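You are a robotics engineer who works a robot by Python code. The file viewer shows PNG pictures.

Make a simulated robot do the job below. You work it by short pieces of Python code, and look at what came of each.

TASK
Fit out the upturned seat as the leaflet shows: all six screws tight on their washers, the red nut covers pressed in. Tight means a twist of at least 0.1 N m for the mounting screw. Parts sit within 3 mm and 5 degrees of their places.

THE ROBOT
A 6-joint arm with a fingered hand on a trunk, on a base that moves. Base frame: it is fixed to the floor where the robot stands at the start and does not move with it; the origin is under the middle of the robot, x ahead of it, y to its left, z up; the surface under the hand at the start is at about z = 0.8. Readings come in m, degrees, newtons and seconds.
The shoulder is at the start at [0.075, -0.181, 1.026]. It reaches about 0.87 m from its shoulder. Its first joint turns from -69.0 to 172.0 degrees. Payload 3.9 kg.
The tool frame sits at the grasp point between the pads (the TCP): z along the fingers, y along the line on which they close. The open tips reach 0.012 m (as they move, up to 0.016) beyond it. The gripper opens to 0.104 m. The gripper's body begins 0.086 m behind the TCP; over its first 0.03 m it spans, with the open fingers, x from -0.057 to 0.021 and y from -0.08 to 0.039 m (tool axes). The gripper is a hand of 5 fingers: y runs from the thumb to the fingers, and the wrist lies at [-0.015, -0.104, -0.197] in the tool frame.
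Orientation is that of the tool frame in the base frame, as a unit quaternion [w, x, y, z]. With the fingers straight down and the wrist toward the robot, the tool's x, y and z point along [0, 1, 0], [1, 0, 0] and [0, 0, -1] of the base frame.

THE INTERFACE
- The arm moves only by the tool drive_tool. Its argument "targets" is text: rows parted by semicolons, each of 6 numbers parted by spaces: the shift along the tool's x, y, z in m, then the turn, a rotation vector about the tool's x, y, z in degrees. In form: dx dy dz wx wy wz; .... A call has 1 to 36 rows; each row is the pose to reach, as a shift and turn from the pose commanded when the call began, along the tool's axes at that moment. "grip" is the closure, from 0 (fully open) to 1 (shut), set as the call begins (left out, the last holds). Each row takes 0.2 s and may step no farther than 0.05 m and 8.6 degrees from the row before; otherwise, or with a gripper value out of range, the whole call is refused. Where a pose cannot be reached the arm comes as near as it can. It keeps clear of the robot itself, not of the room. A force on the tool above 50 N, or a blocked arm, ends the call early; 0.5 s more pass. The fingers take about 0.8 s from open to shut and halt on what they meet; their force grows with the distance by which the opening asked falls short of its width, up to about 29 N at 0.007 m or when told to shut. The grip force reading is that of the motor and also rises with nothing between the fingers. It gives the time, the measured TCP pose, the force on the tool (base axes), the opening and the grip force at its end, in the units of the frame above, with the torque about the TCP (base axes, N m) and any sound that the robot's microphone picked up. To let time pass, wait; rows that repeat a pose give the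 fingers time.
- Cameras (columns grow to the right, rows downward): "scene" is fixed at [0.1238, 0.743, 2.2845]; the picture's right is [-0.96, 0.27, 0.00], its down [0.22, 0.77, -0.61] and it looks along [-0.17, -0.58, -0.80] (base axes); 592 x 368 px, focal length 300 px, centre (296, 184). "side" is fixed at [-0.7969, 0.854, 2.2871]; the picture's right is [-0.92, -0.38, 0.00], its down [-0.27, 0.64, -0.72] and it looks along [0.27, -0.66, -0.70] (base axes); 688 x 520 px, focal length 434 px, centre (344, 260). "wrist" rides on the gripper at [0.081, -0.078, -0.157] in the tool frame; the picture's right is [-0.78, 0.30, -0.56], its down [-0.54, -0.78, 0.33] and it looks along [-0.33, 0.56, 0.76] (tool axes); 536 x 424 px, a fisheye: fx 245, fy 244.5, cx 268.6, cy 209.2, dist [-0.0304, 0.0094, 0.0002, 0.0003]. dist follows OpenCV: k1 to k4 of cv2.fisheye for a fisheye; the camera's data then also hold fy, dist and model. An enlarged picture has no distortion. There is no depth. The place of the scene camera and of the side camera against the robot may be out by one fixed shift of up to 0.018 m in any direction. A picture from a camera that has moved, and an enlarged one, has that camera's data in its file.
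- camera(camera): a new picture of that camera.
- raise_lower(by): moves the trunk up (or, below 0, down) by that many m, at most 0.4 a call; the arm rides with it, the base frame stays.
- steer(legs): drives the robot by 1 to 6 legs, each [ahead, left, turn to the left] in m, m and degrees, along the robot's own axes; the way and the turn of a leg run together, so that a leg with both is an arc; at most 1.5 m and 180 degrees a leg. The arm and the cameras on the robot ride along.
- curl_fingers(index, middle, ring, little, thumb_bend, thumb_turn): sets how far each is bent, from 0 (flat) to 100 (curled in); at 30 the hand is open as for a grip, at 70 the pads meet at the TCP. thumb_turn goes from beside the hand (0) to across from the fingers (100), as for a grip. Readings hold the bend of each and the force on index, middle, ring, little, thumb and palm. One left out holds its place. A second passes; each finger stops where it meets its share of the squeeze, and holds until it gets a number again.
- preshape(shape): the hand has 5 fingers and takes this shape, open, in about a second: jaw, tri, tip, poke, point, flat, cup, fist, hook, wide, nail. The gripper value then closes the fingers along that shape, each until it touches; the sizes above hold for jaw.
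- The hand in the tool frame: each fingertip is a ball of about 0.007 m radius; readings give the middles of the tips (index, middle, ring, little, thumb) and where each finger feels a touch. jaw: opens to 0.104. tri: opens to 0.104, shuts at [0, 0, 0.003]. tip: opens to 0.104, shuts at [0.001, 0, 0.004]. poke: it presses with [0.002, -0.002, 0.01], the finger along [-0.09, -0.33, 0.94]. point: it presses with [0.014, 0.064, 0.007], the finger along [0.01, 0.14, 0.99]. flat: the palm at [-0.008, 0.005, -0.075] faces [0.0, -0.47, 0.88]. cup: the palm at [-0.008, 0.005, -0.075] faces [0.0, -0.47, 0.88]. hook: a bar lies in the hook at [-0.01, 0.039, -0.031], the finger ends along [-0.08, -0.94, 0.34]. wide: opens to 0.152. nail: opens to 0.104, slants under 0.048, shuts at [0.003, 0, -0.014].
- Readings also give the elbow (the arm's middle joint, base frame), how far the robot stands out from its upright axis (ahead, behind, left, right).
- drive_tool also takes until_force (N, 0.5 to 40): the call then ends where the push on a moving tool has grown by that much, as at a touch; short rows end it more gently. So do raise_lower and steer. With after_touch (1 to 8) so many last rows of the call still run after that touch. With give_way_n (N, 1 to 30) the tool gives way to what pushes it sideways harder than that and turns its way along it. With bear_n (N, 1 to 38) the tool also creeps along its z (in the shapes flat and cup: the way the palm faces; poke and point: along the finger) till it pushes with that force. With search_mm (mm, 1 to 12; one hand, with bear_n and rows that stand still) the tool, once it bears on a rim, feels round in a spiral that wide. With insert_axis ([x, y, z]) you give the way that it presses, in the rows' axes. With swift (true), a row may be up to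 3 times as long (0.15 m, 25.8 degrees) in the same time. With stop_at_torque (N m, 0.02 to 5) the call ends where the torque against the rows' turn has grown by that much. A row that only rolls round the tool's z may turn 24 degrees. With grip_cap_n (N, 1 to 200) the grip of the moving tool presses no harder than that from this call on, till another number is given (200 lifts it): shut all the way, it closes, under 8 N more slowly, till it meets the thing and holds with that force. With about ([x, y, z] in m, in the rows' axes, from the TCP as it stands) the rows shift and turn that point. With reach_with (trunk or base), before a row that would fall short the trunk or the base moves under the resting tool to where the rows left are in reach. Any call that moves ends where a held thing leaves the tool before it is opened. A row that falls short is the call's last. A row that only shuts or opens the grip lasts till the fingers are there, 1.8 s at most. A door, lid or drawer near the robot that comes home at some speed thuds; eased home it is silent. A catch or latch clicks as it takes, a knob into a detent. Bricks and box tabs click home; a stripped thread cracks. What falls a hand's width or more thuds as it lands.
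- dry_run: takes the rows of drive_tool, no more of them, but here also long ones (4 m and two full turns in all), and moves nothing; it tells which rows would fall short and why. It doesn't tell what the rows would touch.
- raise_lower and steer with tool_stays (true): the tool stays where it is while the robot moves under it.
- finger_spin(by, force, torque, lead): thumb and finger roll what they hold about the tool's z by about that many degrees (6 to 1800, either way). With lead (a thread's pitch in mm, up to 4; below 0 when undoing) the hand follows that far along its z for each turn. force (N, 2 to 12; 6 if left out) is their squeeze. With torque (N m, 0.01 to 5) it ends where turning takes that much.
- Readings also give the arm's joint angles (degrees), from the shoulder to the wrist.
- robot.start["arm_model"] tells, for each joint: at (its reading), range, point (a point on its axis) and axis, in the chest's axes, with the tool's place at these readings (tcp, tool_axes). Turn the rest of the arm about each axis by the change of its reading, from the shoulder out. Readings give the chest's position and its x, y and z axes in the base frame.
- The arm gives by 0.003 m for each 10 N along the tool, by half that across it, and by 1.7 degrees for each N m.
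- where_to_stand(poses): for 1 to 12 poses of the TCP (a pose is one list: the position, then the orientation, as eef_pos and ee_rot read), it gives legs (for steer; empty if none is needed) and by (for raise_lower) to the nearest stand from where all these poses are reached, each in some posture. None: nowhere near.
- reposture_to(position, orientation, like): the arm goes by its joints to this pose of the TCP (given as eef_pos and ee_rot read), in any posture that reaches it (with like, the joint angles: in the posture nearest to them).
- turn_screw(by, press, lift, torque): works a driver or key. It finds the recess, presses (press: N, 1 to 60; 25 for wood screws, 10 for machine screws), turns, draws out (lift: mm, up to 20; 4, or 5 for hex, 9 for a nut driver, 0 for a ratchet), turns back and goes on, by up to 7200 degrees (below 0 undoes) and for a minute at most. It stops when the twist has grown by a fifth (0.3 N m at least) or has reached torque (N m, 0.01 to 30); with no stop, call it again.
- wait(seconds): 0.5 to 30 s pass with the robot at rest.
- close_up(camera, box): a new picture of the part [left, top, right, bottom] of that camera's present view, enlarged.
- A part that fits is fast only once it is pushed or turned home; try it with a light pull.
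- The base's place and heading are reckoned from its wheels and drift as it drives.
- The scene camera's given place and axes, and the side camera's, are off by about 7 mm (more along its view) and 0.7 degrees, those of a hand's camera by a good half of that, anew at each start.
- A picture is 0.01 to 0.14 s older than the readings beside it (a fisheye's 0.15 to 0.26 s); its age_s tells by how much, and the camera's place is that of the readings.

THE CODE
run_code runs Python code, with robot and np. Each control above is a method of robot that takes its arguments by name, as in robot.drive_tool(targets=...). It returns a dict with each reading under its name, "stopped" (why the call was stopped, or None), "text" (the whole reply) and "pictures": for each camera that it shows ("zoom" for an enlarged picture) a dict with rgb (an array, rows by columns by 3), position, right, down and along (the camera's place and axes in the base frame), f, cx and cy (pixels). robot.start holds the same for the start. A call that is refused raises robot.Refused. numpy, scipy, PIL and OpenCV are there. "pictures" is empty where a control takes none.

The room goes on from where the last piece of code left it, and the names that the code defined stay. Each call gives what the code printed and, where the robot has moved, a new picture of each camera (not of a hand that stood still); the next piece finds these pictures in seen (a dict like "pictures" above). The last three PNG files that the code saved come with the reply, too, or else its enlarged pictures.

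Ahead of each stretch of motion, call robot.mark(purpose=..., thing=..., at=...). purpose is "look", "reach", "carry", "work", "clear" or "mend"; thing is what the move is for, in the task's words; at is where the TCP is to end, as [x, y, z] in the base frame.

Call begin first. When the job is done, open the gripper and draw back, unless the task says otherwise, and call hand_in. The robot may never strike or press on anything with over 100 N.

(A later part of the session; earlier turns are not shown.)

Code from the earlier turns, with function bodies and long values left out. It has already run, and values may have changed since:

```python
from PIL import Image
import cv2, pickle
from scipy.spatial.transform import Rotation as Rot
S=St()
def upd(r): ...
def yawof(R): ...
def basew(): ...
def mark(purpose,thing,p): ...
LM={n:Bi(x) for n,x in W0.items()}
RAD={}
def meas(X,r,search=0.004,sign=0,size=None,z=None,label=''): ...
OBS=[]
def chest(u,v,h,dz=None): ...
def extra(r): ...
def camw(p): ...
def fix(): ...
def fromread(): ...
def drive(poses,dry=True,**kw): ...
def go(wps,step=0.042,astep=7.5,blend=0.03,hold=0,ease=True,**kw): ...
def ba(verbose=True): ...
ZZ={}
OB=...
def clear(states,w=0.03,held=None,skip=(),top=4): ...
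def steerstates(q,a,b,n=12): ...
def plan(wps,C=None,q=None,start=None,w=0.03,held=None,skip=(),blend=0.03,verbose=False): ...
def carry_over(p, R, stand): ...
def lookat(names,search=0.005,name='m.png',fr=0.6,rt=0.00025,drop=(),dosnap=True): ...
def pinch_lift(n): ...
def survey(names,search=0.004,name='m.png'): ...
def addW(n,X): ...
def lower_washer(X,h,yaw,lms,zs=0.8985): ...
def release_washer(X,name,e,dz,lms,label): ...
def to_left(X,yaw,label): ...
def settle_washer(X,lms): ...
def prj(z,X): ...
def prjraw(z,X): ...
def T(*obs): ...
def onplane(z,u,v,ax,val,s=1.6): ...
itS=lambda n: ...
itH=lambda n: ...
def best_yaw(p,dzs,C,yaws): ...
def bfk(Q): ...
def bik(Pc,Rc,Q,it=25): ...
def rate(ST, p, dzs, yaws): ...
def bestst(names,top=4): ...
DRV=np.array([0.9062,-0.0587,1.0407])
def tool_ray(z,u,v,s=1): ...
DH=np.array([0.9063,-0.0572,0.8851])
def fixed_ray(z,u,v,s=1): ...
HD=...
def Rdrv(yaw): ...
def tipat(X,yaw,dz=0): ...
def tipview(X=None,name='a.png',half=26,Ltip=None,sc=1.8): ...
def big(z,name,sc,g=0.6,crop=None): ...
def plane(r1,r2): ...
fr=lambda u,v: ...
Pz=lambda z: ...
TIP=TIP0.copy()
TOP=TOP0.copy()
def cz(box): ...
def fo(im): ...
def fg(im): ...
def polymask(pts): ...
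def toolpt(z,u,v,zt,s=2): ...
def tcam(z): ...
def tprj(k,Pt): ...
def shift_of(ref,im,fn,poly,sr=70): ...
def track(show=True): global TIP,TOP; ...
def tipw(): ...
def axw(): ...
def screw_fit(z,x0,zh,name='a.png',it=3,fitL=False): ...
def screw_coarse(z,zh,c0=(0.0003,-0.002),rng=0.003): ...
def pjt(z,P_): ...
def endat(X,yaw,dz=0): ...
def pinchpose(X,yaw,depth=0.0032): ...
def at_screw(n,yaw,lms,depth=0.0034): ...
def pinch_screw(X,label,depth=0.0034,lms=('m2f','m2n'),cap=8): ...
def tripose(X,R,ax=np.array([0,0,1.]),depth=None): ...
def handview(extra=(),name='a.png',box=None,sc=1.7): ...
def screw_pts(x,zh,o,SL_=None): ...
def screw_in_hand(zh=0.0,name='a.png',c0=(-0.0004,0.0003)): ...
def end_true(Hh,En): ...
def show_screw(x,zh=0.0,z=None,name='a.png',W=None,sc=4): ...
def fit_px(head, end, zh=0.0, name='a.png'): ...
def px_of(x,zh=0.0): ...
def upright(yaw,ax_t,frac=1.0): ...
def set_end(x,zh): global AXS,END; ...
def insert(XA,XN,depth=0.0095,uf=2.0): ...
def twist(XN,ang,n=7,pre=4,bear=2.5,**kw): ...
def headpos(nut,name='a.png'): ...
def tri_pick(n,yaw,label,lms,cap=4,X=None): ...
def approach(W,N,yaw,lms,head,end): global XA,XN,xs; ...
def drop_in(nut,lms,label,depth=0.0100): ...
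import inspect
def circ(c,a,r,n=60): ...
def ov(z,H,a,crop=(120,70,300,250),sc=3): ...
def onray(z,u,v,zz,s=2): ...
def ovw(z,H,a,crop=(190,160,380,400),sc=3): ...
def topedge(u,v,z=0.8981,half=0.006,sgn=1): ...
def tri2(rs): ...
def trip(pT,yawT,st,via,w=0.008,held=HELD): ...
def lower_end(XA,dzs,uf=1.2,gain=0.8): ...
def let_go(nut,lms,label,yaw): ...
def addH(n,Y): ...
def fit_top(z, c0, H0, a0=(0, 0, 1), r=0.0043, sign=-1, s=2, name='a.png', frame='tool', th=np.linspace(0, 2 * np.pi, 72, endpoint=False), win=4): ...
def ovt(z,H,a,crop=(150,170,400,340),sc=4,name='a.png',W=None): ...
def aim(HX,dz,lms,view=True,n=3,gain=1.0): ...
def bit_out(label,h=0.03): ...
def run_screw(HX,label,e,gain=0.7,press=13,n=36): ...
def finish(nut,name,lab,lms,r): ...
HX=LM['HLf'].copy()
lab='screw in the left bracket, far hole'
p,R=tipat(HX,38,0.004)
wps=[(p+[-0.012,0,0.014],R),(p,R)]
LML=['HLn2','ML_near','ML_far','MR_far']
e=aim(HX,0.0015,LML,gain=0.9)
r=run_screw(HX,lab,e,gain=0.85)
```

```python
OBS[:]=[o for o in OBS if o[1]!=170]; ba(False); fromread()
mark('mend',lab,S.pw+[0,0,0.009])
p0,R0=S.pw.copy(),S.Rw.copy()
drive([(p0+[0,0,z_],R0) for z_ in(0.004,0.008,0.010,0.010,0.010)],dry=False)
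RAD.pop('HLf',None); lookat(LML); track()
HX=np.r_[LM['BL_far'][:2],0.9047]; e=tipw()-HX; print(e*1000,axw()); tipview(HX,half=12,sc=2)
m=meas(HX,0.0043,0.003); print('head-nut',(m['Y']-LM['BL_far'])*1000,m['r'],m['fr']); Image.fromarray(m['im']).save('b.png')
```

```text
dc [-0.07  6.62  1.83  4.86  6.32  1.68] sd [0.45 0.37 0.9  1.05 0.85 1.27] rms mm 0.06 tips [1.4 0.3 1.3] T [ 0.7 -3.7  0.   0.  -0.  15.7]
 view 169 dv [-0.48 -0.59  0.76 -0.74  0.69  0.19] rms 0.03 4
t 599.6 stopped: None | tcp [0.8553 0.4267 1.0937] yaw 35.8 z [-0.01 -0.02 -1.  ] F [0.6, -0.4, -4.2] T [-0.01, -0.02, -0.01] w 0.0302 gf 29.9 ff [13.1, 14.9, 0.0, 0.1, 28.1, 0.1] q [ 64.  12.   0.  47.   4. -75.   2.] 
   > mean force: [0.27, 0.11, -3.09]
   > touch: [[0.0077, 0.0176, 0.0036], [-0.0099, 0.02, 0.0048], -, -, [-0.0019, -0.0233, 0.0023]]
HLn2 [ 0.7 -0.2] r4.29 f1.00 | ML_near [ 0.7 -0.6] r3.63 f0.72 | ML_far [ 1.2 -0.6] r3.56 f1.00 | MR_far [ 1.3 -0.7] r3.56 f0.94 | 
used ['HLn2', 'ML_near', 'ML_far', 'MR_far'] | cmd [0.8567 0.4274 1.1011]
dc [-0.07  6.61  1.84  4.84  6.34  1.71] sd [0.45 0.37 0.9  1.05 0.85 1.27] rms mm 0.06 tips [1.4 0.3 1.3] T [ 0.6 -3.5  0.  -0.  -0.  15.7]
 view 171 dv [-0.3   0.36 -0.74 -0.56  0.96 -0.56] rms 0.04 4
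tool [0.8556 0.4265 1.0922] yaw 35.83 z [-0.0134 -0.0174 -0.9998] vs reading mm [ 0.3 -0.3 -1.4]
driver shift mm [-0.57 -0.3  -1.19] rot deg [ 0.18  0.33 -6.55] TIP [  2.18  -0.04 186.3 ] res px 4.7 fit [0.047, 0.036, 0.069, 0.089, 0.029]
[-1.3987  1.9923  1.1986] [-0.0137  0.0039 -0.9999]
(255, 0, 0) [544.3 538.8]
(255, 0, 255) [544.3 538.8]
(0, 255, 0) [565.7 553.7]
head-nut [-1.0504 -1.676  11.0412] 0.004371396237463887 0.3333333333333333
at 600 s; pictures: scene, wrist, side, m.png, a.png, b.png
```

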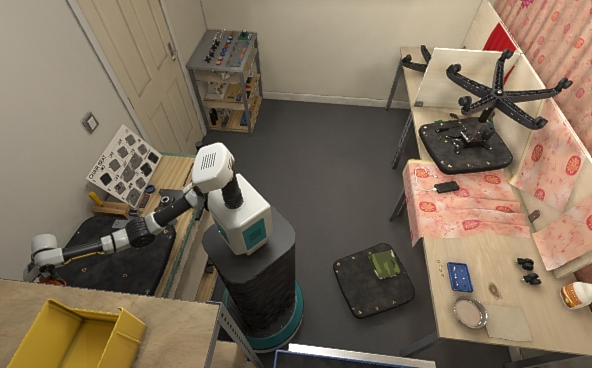

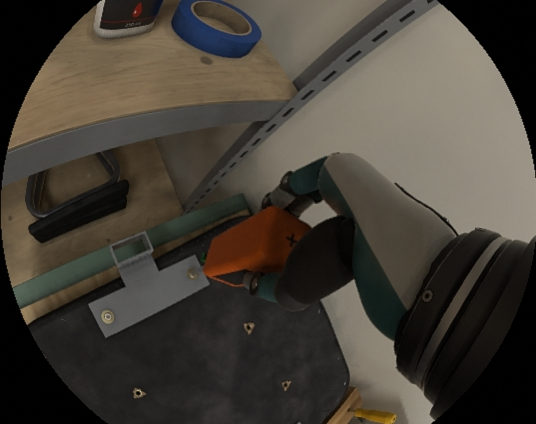

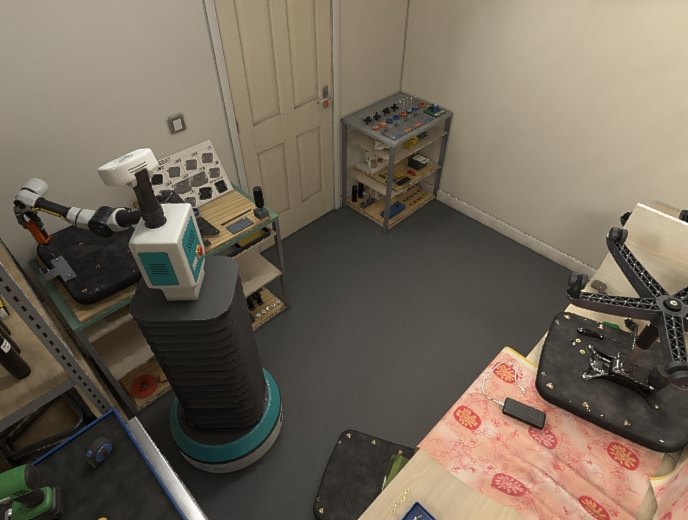

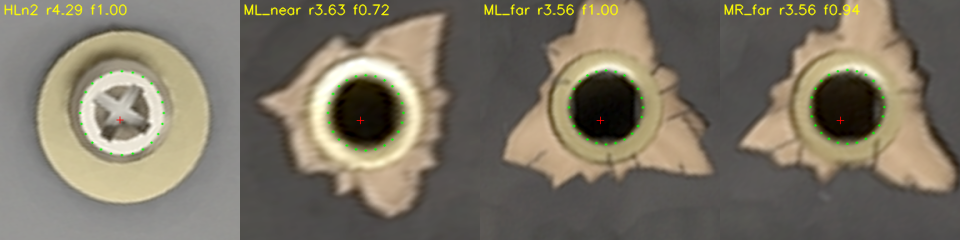

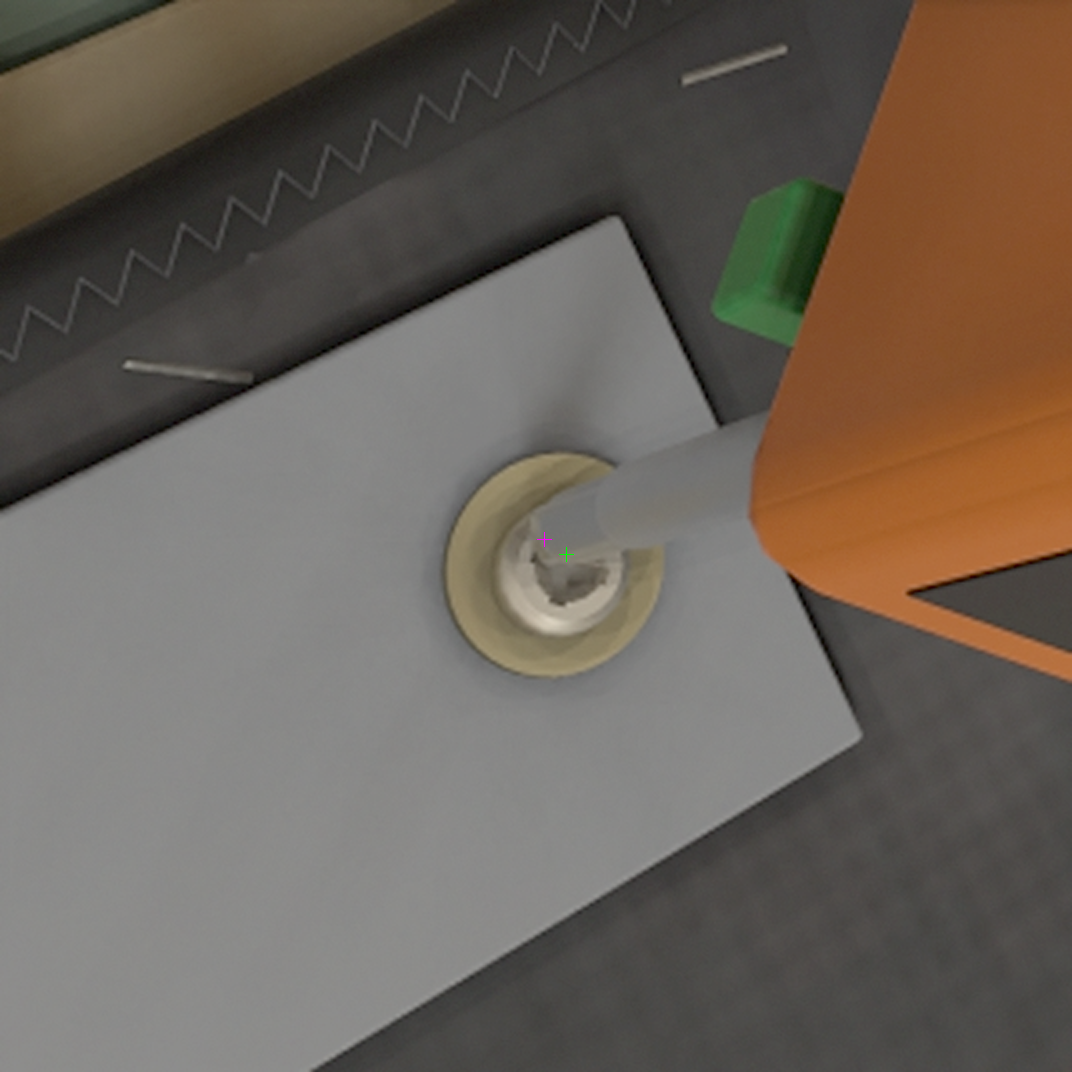

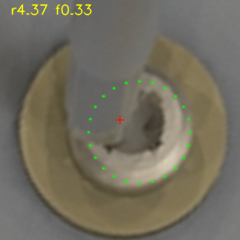

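```python
HX=onray(S.zt,568,567,0.9047); print(HX-LM['BL_far'])
e=tipw()-HX; print(e*1000)
p0,R0=S.pw.copy(),S.Rw.copy()
drive([(p0+[0,0,0.0012],R0),(p0-np.r_[e[:2]*0.5,-0.0012],R0)]+[(p0-np.r_[e[:2]*0.9,-0.0008],R0)]*3,dry=False)
lookat(LML); track(); e=tipw()-HX; print(e*1000,axw()); tipview(HX,half=12,sc=2)
```

```text
[-0.0003 -0.001   0.011 ]
[-1.105   3.0388  1.1986]
t 600.7 stopped: None | tcp [0.8554 0.4255 1.0943] yaw 35.8 z [-0.01 -0.02 -1.  ] F [0.2, 0.1, -3.9] T [0.0, 0.0, -0.03] w 0.0302 gf 28.7 ff [13.2, 14.9, 0.0, 0.1, 28.0, 0.1] q [ 64.  12.   0.  47.   4. -75.   2.] 
   > mean force: [-0.19, 0.1, -3.14]
   > touch: [[0.008, 0.0175, 0.0034], [-0.0086, 0.0201, 0.0056], -, -, [-0.0014, -0.0234, 0.0018]]
HLn2 [ 0.5 -0.2] r4.36 f1.00 | ML_near [ 0.7 -0.4] r3.64 f0.71 | ML_far [ 0.9 -0.2] r3.56 f0.99 | MR_far [ 1.3 -0.5] r3.53 f0.85 | 
used ['HLn2', 'ML_near', 'ML_far', 'MR_far'] | cmd [0.8566 0.4238 1.093 ]
dc [-0.07  6.61  1.83  4.85  6.33  1.72] sd [0.45 0.37 0.9  1.05 0.85 1.27] rms mm 0.06 tips [1.4 0.3 1.3] T [ 0.4 -3.3  0.   0.  -0.  15.4]
 view 172 dv [-0.08 -0.17 -0.17  1.21  1.04 -1.52] rms 0.03 4
tool [0.856  0.4242 1.0946] yaw 35.80 z [-0.0118 -0.0168 -0.9998] vs reading mm [ 0.6 -1.2  0.3]
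driver shift mm [-0.54 -0.32 -1.25] rot deg [ 0.18  0.38 -6.53] TIP [  2.39  -0.07 186.24] res px 4.91 fit [0.048, 0.038, 0.069, 0.089, 0.028]
[-0.4963  1.0381  3.6964] [-0.0127  0.0053 -0.9999]
(255, 0, 0) [560.5 535.6]
(255, 0, 255) [560.5 535.6]
(0, 255, 0) [557.7 548.8]
at 601 s; pictures: scene, wrist, side, m.png, a.png
```

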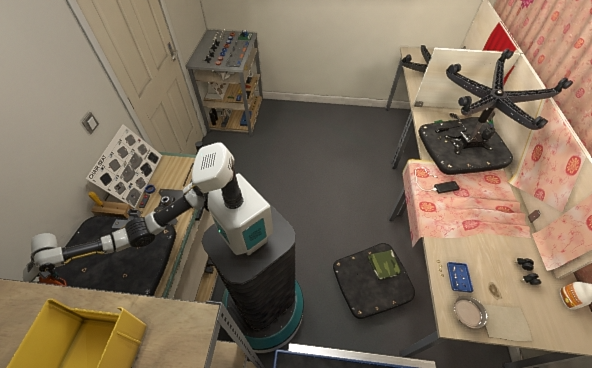

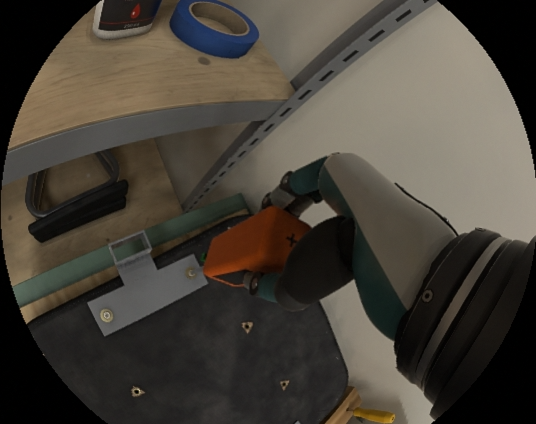

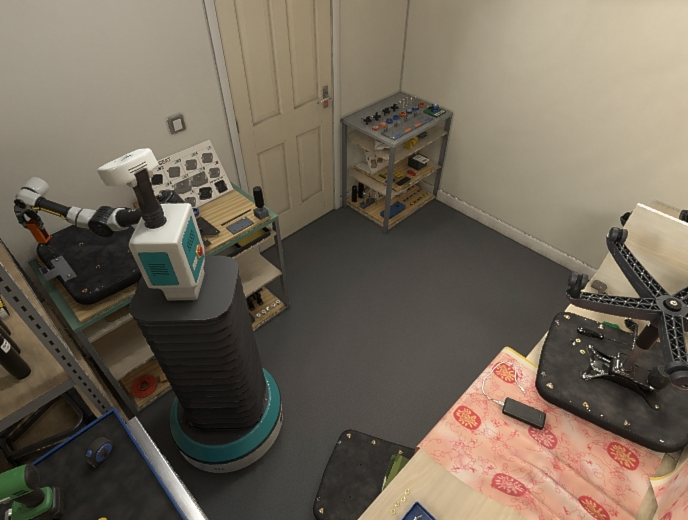

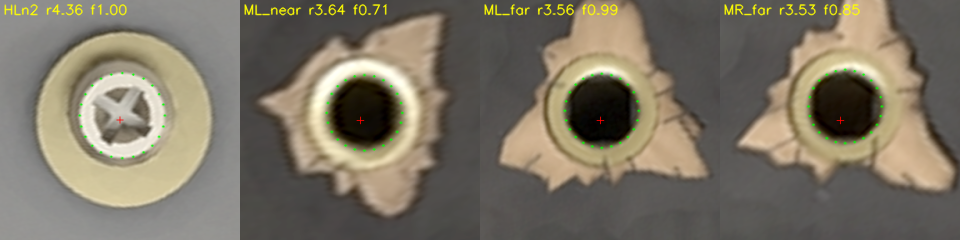

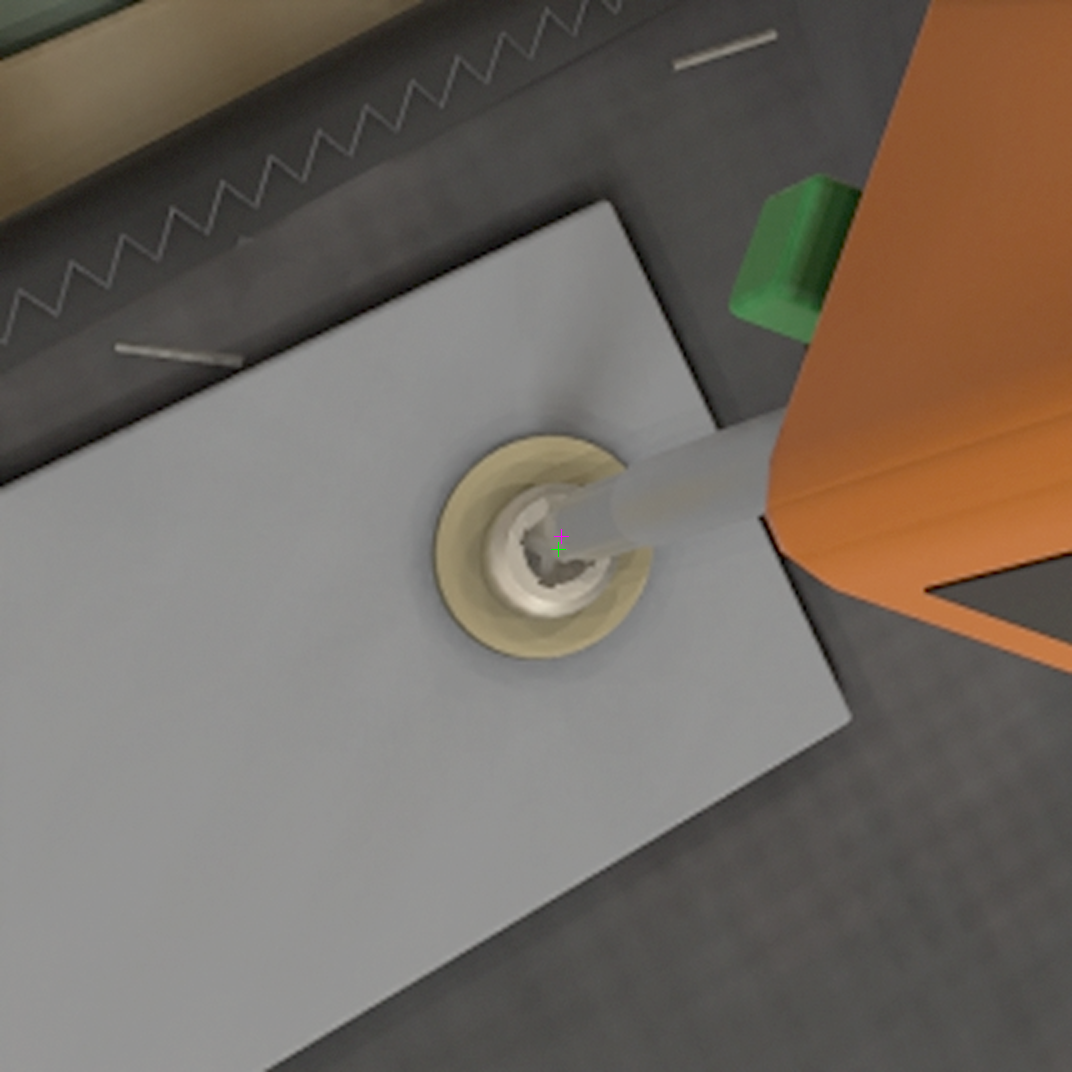

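```python
mark('work',lab,S.pw+[0,0,-0.006])
p0=S.pw-np.r_[e[:2],e[2]-0.001]; R0=S.Rw.copy()
drive([(p0,R0)]*2,dry=False); drive([(S.pw,S.Rw)]*4,dry=False,bear_n=3)
lookat(LML); track(); e=tipw()-HX; print(e*1000,axw()); tipview(HX,half=12,sc=2)
```

```text
t 601.3 stopped: None | tcp [0.8567 0.4246 1.0928] yaw 35.8 z [-0.009 -0.018 -1.   ] F [-0.5, 0.7, -2.7] T [0.0, -0.02, 0.01] w 0.0302 gf 29.3 ff [13.0, 14.9, 0.1, 0.1, 28.0, 0.0] q [ 64.  12.   0.  47.   4. -75.   2.] 
   > touch: [[0.008, 0.0176, 0.004], [-0.009, 0.0209, 0.0045], -, -, [-0.0015, -0.0221, 0.0019]]
t 602.3 stopped: None | tcp [0.8569 0.4246 1.0897] yaw 35.8 z [-0.01 -0.02 -1.  ] F [-0.3, 0.4, 0.2] T [0.0, 0.05, 0.0] w 0.0302 gf 28.6 ff [13.2, 15.0, 0.0, 0.0, 28.1, 0.1] q [ 63.  12.   0.  47.   4. -74.   2.] 
   > mean force: [-0.03, -0.07, -2.77]
   > touch: [[0.0084, 0.0178, 0.0033], [-0.0093, 0.0199, 0.0055], -, -, [-0.0022, -0.0226, 0.002]]
HLn2 [ 0.4 -0.1] r4.36 f1.00 | ML_near [ 0.5 -0.1] r3.61 f0.83 | ML_far [ 0.3 -0.2] r3.55 f1.00 | MR_far [ 0.3 -0.1] r3.54 f0.99 | 
used ['HLn2', 'ML_near', 'ML_far', 'MR_far'] | cmd [0.8569 0.4246 1.0897]
dc [-0.07  6.61  1.84  4.84  6.33  1.72] sd [0.45 0.37 0.9  1.05 0.85 1.27] rms mm 0.06 tips [1.4 0.3 1.3] T [ 0.4 -3.4  0.   0.  -0.  15.5]
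 view 173 dv [-0.1   0.2   0.2  -0.13  0.82  0.3 ] rms 0.02 4
tool [0.8565 0.4228 1.0887] yaw 35.81 z [-0.0118 -0.0163 -0.9998] vs reading mm [-0.3 -1.9 -1.1]
driver shift mm [-0.56 -0.32 -1.21] rot deg [ 0.04  0.29 -6.51] TIP [  2.08   0.41 186.28] res px 4.8 fit [0.047, 0.035, 0.068, 0.089, 0.029]
[ 0.5749 -0.2692 -2.3041] [-0.0097  0.006  -0.9999]
(255, 0, 0) [548.1 534.1]
(255, 0, 255) [548.1 534.1]
(0, 255, 0) [549.  531.6]
at 602 s; pictures: scene, wrist, side, m.png, a.png
```

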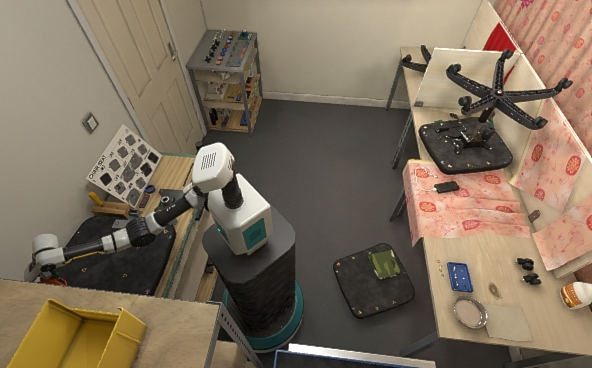

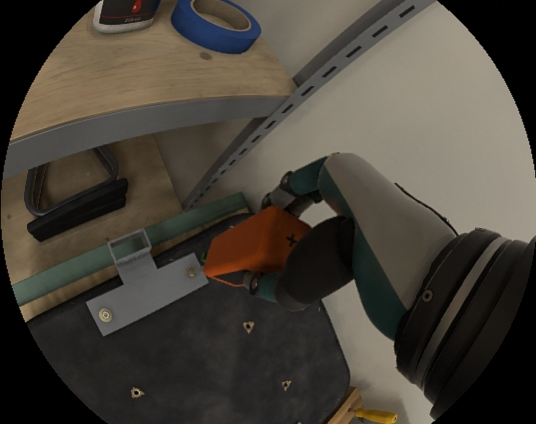

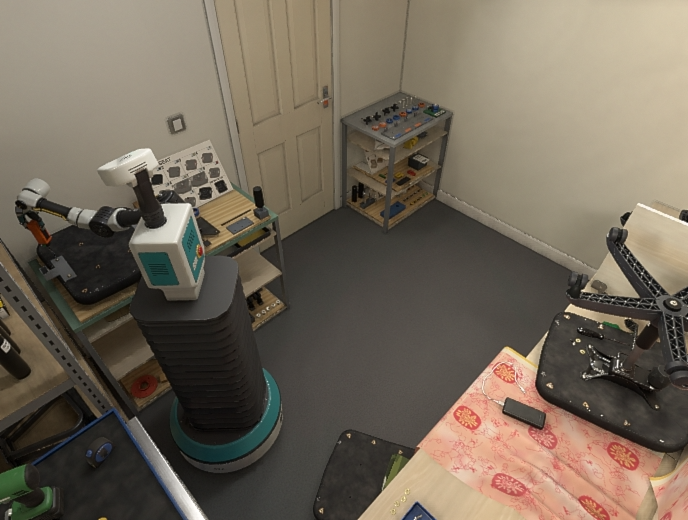

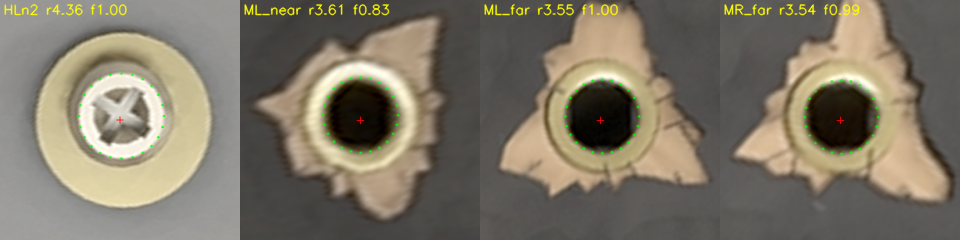

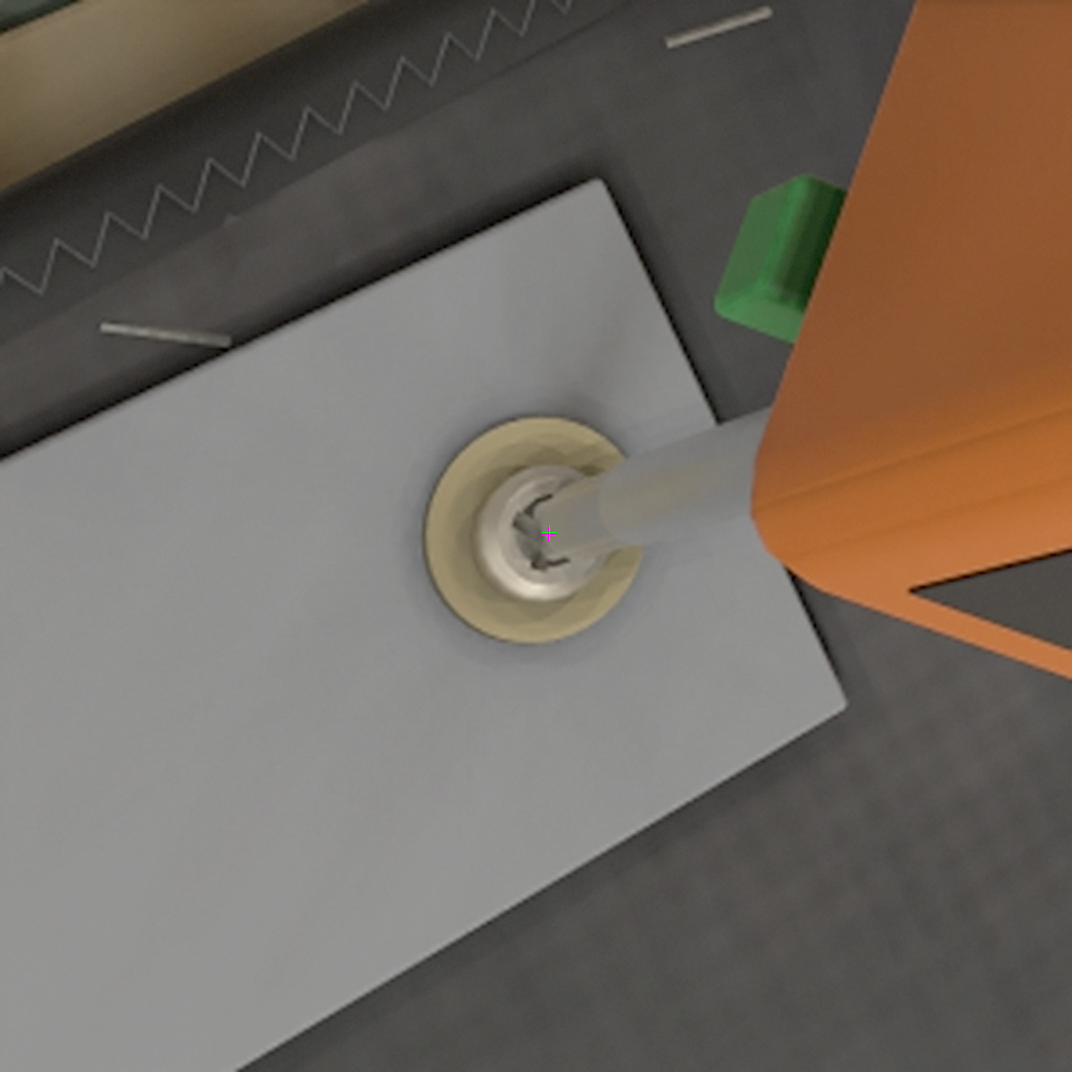

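```python
z0=S.p[2]; t=';'.join('0 0 0 0 0 %.2f'%(0.06*(i+1)) for i in range(18))
r=upd(robot.drive_tool(targets=t,bear_n=14,stop_at_torque=0.18)); fromread()
print(r['clock'],r['stopped'],r['force'],r['wrist_torque'],'sank mm %.1f'%((z0-r['eef_pos'][2])*1000)); extra(r)
if r['stopped']: finish('BL_far','HLf',lab,LML,r)
else:
    drive([(S.pw+[0,0,0.007],S.Rw)]*2,dry=False); lookat(LML); track(); print((tipw()-HX)*1000); tipview(HX,half=12,sc=2)
```

```text
604.0 stopped in row 7: the torque grew by the amount asked; the commanded pose is now the measured one [-0.2, 0.0, 0.3] [-0.03, 0.12, 0.12] sank mm 2.1
   > touch: [[0.0098, 0.0178, 0.0037], [-0.0088, 0.0205, 0.0041], -, -, [-0.0013, -0.0238, 0.0029]]
   > stopped in row 7: the torque grew by the amount asked; the commanded pose is now the measured one
t 605.9 stopped: None | tcp [0.8577 0.4239 1.1172] yaw 35.7 z [-0.01  -0.012 -1.   ] F [-0.1, 0.5, -3.2] T [-0.01, -0.03, 0.0] w 0.0294 gf 29.2 ff [14.6, 12.7, 0.0, 0.1, 27.4, 0.1] q [ 65.  12.   0.  48.   4. -77.   2.] 
   > touch: [[0.0071, 0.0187, 0.0039], [-0.009, 0.0197, 0.0059], -, -, [-0.0006, -0.0229, 0.0029]]
HLn2 [-1.  -1.1] r4.36 f1.00 | ML_near [-0.8 -1.2] r3.64 f0.74 | ML_far [-0.6 -1. ] r3.57 f1.00 | MR_far [-0.4 -0.9] r3.51 f0.90 | 
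used ['HLn2', 'ML_near', 'ML_far', 'MR_far'] | cmd [0.8584 0.424  1.1176]
dc [-0.07  6.61  1.85  4.83  6.36  1.74] sd [0.45 0.37 0.9  1.05 0.85 1.27] rms mm 0.06 tips [1.4 0.3 1.3] T [ 0.5 -3.1  0.  -0.   0.  15.3]
 view 174 dv [ 0.64  0.88 -0.32  0.01 -0.57 -1.52] rms 0.06 4
tool [0.8582 0.424  1.1159] yaw 35.61 z [-0.0091 -0.0094 -0.9999] vs reading mm [ 0.4  0.  -1.3]
driver shift mm [ 0.05 -0.39 -1.57] rot deg [ 0.01  0.13 -5.11] TIP [  2.17   0.51 185.93] res px 3.84 fit [0.035, 0.03, 0.06, 0.074, 0.026]
(255, 0, 0) [552.4 529.8]
(255, 0, 255) [552.4 529.8]
(0, 255, 0) [445.1 604. ]
head-nut [-0.0662 -1.0128 10.8465] 0.00432743984524789 0.8888888888888888
at 606 s; pictures: scene, wrist, side, m.png, a.png, b.png
```

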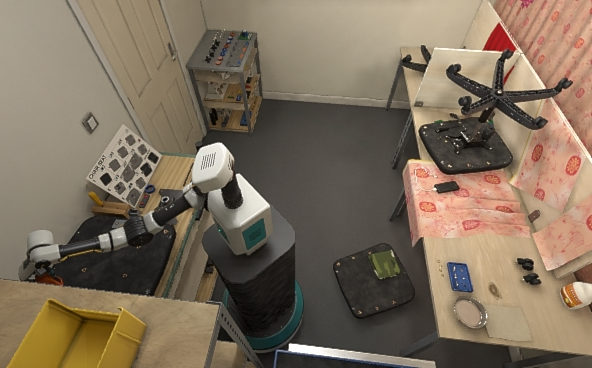

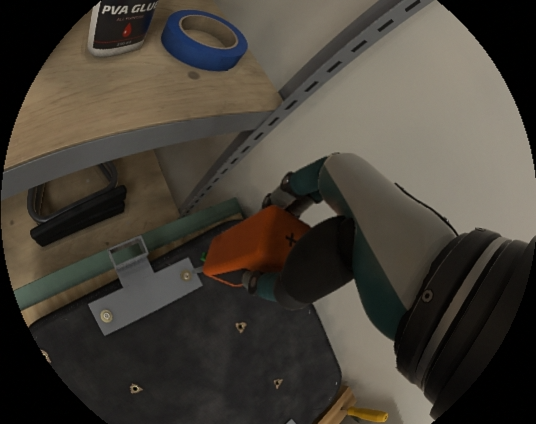

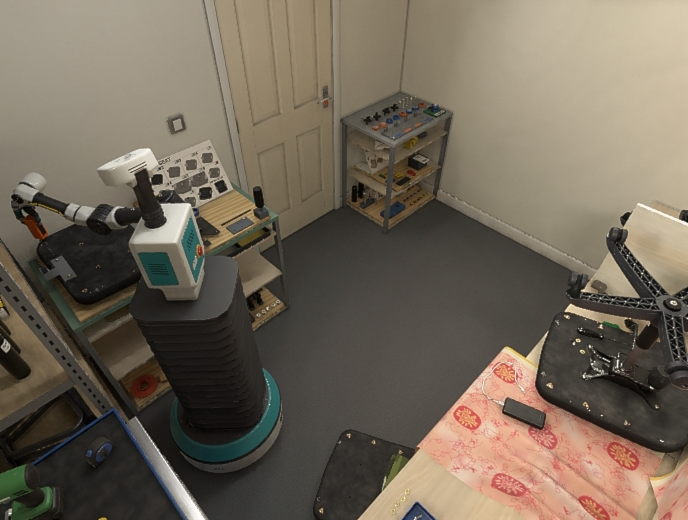

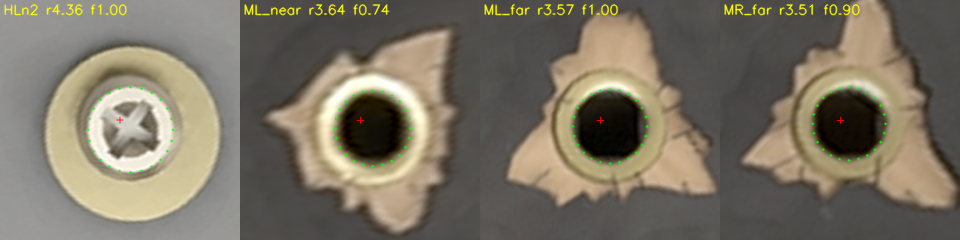

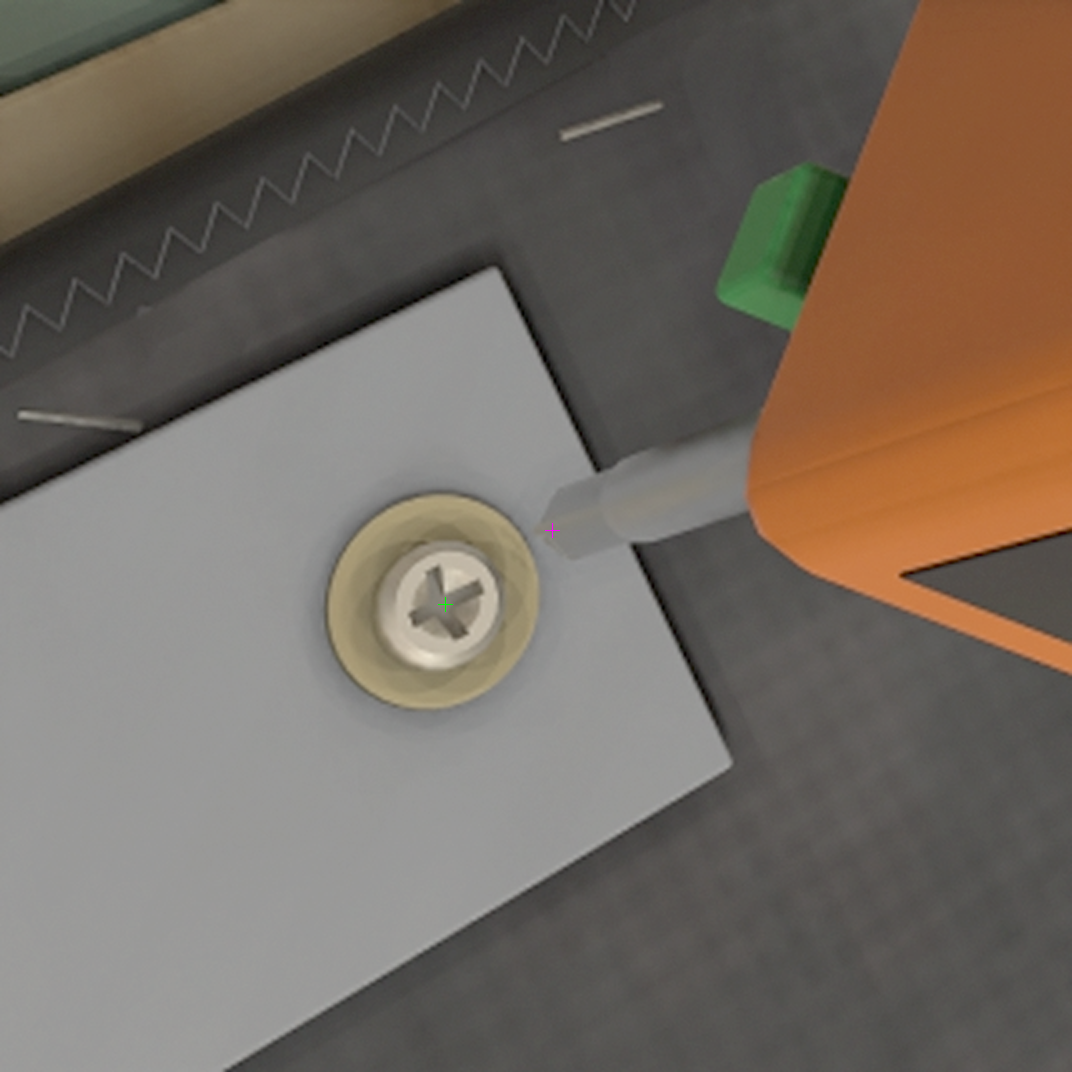

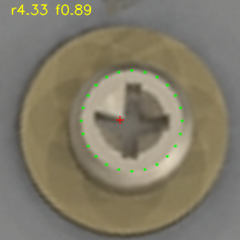

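```python
addH('HLf2',m['Y'])
vs=[]
for z in ZZ['drv'][:4]:
    v=cv2.resize(np.clip(255*(z['rgb']/255.)**0.6,0,255).astype('uint8'),(536,536)); sx=536/z['rgb'].shape[1]; sy=536/z['rgb'].shape[0]
    print(camw(z)[0].round(3),z['rgb'].shape)
    for zz in(0.885,0.895,0.905,0.915,0.925,0.935,0.945):
        P_=DH+(DRV-DH)*(zz-DH[2])/(DRV[2]-DH[2]); q=prj(z,P_)*[sx,sy]; cv2.drawMarker(v,(int(q[0]),int(q[1])),(0,255,255),cv2.MARKER_CROSS,6); cv2.putText(v,'%.3f'%zz,(int(q[0])+8,int(q[1])),0,0.35,(0,255,255),1)
    vs.append(v)
Image.fromarray(np.vstack([np.hstack(vs[:2]),np.hstack(vs[2:])])).save('a.png')
z=ZZ['lost'][0]; big(z,'b.png',1.5,0.45); print(camw(z)[0])
```

```text
[ 0.827 -0.016  1.115] (536, 536, 3)
[ 0.59  -0.308  1.149] (536, 536, 3)
[0.829 0.017 1.221] (536, 536, 3)
[0.825 0.018 1.162] (536, 536, 3)
[ 0.7856 -0.0376  1.1533]
at 606 s; pictures: a.png, b.png
```

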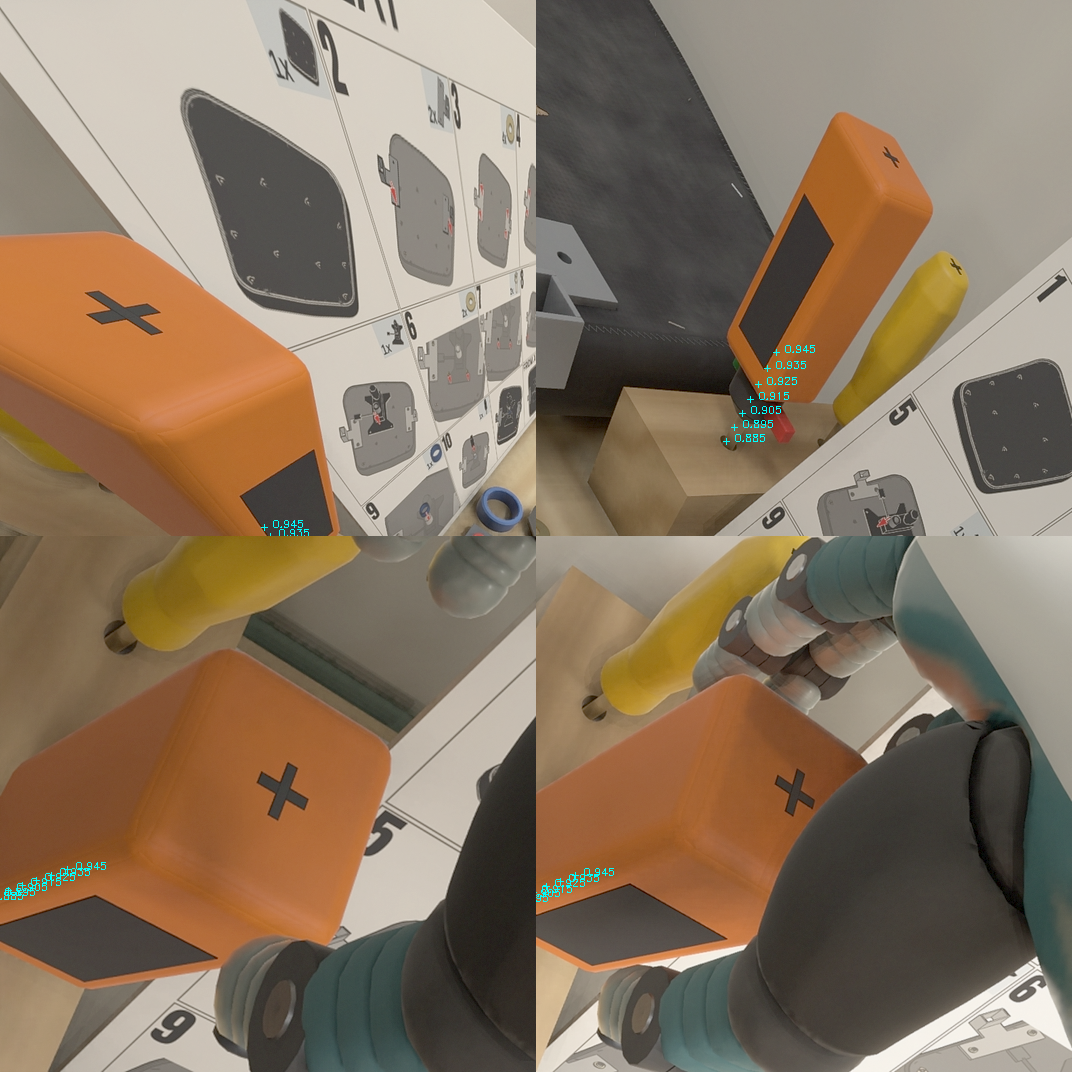

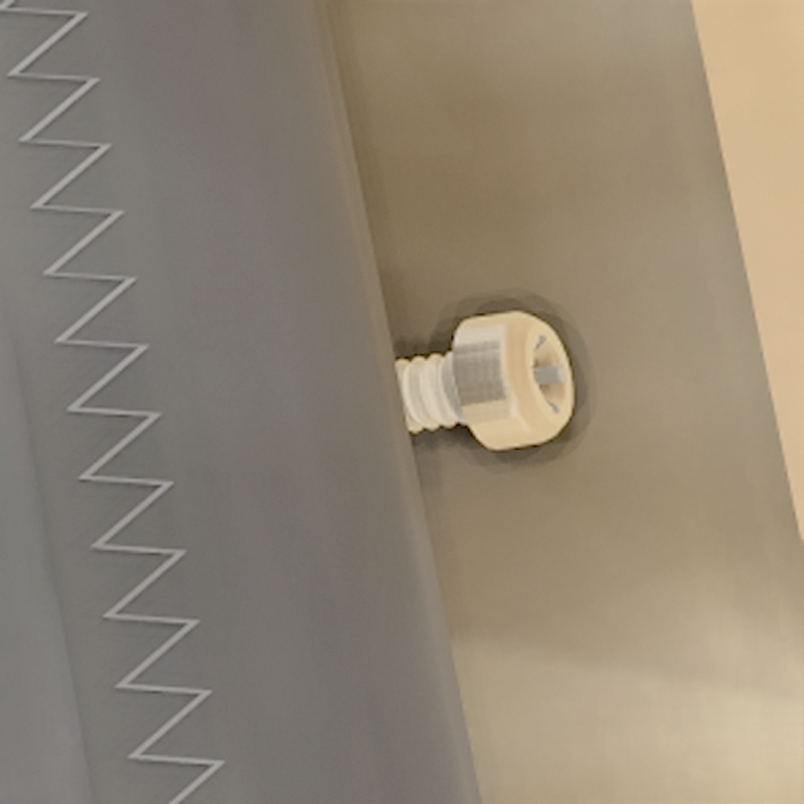

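```python
def Rtilt(yaw,tu=0,tv=0):
    # driver's top leans by tu degrees toward +u and tv toward +v
    return Rot.from_rotvec(np.radians([-tv,tu,0])).as_matrix()@Rdrv(yaw)
def tipT(X,yaw,tu=0,tv=0): R=Rtilt(yaw,tu,tv); return np.array(X)-R@TIP,R
PT={'screw':((0.889,-0.001,0.8235),0,-11),'gap':((0.86,-0.015,0.8235),0,0),'corr':((0.83,-0.04,0.8235),0,-5),'w6':((0.8016,-0.0546,0.815),3,-10),'w5':((0.8075,-0.083,0.815),0,-3),'out':((0.765,-0.18,0.815),0,0),'out2':((0.77,-0.10,0.8235),0,0),'DH':((0.9063,-0.0572,0.90),0,0)}
STs=np.array([(u,0.17,h) for u in(0.12,0.09) for h in(10,17,23,29)])
for yw in(-15,0,15):
    print('yaw',yw,list(PT))
    M=np.hstack([rate(STs,tipT(X,yw,tu,tv)[0],(0.07,0) if k!='DH' else (0.02,-0.078),[Rtilt(yw,tu,tv)]) for k,(X,tu,tv) in PT.items()]).round()
    for s_,r_ in zip(STs,M): print(s_,r_)
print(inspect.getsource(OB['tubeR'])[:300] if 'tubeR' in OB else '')
```

```text
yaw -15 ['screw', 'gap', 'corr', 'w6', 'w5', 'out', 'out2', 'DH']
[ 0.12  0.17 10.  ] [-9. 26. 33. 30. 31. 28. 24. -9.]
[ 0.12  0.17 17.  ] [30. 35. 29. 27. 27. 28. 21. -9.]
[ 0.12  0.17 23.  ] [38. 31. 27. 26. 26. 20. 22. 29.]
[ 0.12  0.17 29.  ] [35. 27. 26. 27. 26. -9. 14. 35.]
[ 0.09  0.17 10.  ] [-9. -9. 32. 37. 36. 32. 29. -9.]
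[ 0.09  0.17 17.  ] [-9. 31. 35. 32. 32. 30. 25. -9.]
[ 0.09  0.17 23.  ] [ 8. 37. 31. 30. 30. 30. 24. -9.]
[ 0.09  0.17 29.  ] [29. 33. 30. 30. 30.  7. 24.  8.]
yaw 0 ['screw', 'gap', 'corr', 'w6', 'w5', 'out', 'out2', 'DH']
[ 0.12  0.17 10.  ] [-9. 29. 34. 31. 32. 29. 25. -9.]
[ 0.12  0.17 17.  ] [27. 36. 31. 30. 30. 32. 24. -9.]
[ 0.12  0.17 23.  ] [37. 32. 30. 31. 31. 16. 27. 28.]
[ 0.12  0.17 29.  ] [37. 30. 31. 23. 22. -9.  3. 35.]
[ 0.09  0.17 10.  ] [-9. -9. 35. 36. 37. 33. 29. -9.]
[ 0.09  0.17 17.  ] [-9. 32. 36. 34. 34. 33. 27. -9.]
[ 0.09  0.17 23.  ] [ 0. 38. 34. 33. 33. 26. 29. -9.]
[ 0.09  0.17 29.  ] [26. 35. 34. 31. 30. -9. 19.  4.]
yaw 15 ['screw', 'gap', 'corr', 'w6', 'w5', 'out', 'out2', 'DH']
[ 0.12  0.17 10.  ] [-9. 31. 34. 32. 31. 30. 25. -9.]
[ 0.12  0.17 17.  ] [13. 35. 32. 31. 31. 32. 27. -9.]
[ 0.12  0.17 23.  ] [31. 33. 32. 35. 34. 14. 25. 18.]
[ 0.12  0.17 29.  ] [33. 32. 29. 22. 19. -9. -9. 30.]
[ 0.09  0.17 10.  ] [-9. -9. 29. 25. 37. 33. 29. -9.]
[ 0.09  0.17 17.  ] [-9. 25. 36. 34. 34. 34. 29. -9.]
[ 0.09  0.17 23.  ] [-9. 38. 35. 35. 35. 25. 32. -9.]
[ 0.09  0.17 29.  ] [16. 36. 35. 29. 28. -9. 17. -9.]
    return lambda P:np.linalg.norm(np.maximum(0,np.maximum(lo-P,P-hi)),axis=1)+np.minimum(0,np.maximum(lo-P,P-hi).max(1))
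at 606 s; pictures: none, as the robot has not moved
```

```python
def boxd(P,lo,hi): return np.linalg.norm(np.maximum(0,np.maximum(np.array(lo)-P,P-np.array(hi))),axis=1)
FB={'block':((0.853,-0.093,0.8),(1.03,-0.0235,0.8851)),'tube':((0.749,-0.0375,0.893),(0.812,-0.007,0.930)),'tab':((0.749,-0.02,0.893),(0.812,0.02,0.8985)),'seat':((0.55,-0.002,0.845),(0.99,0.4,0.894)),'cov':((0.799,-0.21,0.8),(0.837,-0.11,0.835))}
def drvclear(p,R):
    a=(TOP-TIP)/np.linalg.norm(TOP-TIP); L=[(TIP+a*s,0.0035,'shaft') for s in np.arange(0.003,0.084,0.004)]+[(TIP+a*s,0.015,'nose') for s in(0.096,0.105,0.115)]+[(TIP+a*0.105+[x,0,0],0.0075,'bar') for x in(-0.029,-0.02,0.019)]+[(TIP+a*0.133+[x,y,0],0.008,'body') for x in(-0.014,0.014) for y in(-0.014,0.014)]
    P_=np.array([p+R@l[0] for l in L]); r=np.array([l[1] for l in L]); out=[]
    for n,(lo,hi) in FB.items(): d=boxd(P_,lo,hi)-r; out.append('%s %.1f(%s)'%(n,d.min()*1000,L[d.argmin()][2]))
    return ' '.join(out)
for k,(X,tu,tv) in {**PT,'w6b':((0.8016,-0.0546,0.815),5,-14),'w6c':((0.8016,-0.0546,0.815),0,-14)}.items():
    p,R=tipT(X,-5,tu,tv); print(k,drvclear(p,R),'|',clear([(p,R,np.array([40,35,0,60,20,-70,8.]),chest(0.12,0.17,22))],0.016,None,('table','driver'),3))
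stK=(0.12,0.17,22); pT,RT=tipT((0.80,-0.08,0.955),-5,2,-8)
p,R=carry_over(pT,RT,stK); print(p,yawof(R),plan([(p,R)],w=0.015,held=HD,skip=('driver',))); print('  ',clear(steerstates(S.planq,basew(),stK),0.015,HD,('driver',)))
```

```text
screw block 7.0(shaft) tube 57.7(body) tab 64.4(nose) seat -0.1(shaft) cov 109.1(bar) | leaf 0.036(hand6@0), ydrv 0.044(hand3@0), tubeR 0.088(tip@0)
gap block 5.0(shaft) tube 33.0(nose) tab 37.4(nose) seat 9.5(shaft) cov 94.2(shaft) | tubeR 0.076(tip@0), leaf 0.077(hand6@0), ydrv 0.080(hand3@0)
corr block 19.5(shaft) tube 6.0(nose) tab 24.4(nose) seat 36.2(shaft) cov 65.2(shaft) | tubeR 0.071(tip@0), leaf 0.079(hand3@0), ydrv 0.097(hand3@0)
w6 block 37.4(nose) tube 9.1(bar) tab 33.5(bar) seat 51.3(bar) cov 47.6(shaft) | tubeR 0.075(tip@0), leaf 0.078(hand3@0), block 0.100(tip@0)
w5 block 37.3(nose) tube 24.6(bar) tab 46.8(bar) seat 65.1(bar) cov 22.5(shaft) | tubeR 0.080(tip@0), leaf 0.085(hand3@0), block 0.106(tip@0)
out block 107.8(bar) tube 116.1(bar) tab 135.2(bar) seat 153.6(bar) cov 30.5(shaft) | sock 0.114(tip@0), leaf 0.123(hand3@0), knob 0.128(tip@0)
out2 block 75.1(nose) tube 36.1(bar) tab 60.4(bar) seat 78.7(bar) cov 27.2(shaft) | tubeR 0.088(tip@0), knob 0.100(tip@0), leaf 0.122(hand3@0)
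DH block 14.4(shaft) tube 92.8(shaft) tab 98.0(shaft) seat 52.4(shaft) cov 107.0(shaft) | leaf 0.048(tip@0), wall 0.073(hand7@0), ydrv 0.078(tip@0)
w6b block 33.7(nose) tube 16.5(bar) tab 39.6(bar) seat 54.8(shaft) cov 45.4(shaft) | leaf 0.068(hand3@0), tubeR 0.081(tip@0), block 0.095(tip@0)
w6c block 41.3(nose) tube 16.6(bar) tab 39.9(bar) seat 54.8(shaft) cov 45.4(shaft) | tubeR 0.080(tip@0), leaf 0.087(hand3@0), block 0.101(tip@0)
[0.849  0.2044 1.1389] 20.01803905960984 n 7 margin 21 err 0.0001 elbow_z 1.16 maxdq 10 det -34..-22 q [ 40.  44.   0.  86.  35. -93.  23.]
    seat 0.032(held@0), tubeL 0.075(held@0), shelf1 0.097(hand12@0), table 0.111(held@0)
   tubeR 0.021(held@9), seat 0.056(held@0), block 0.077(held@8), knob 0.097(held@11)
at 606 s; pictures: none, as the robot has not moved
```

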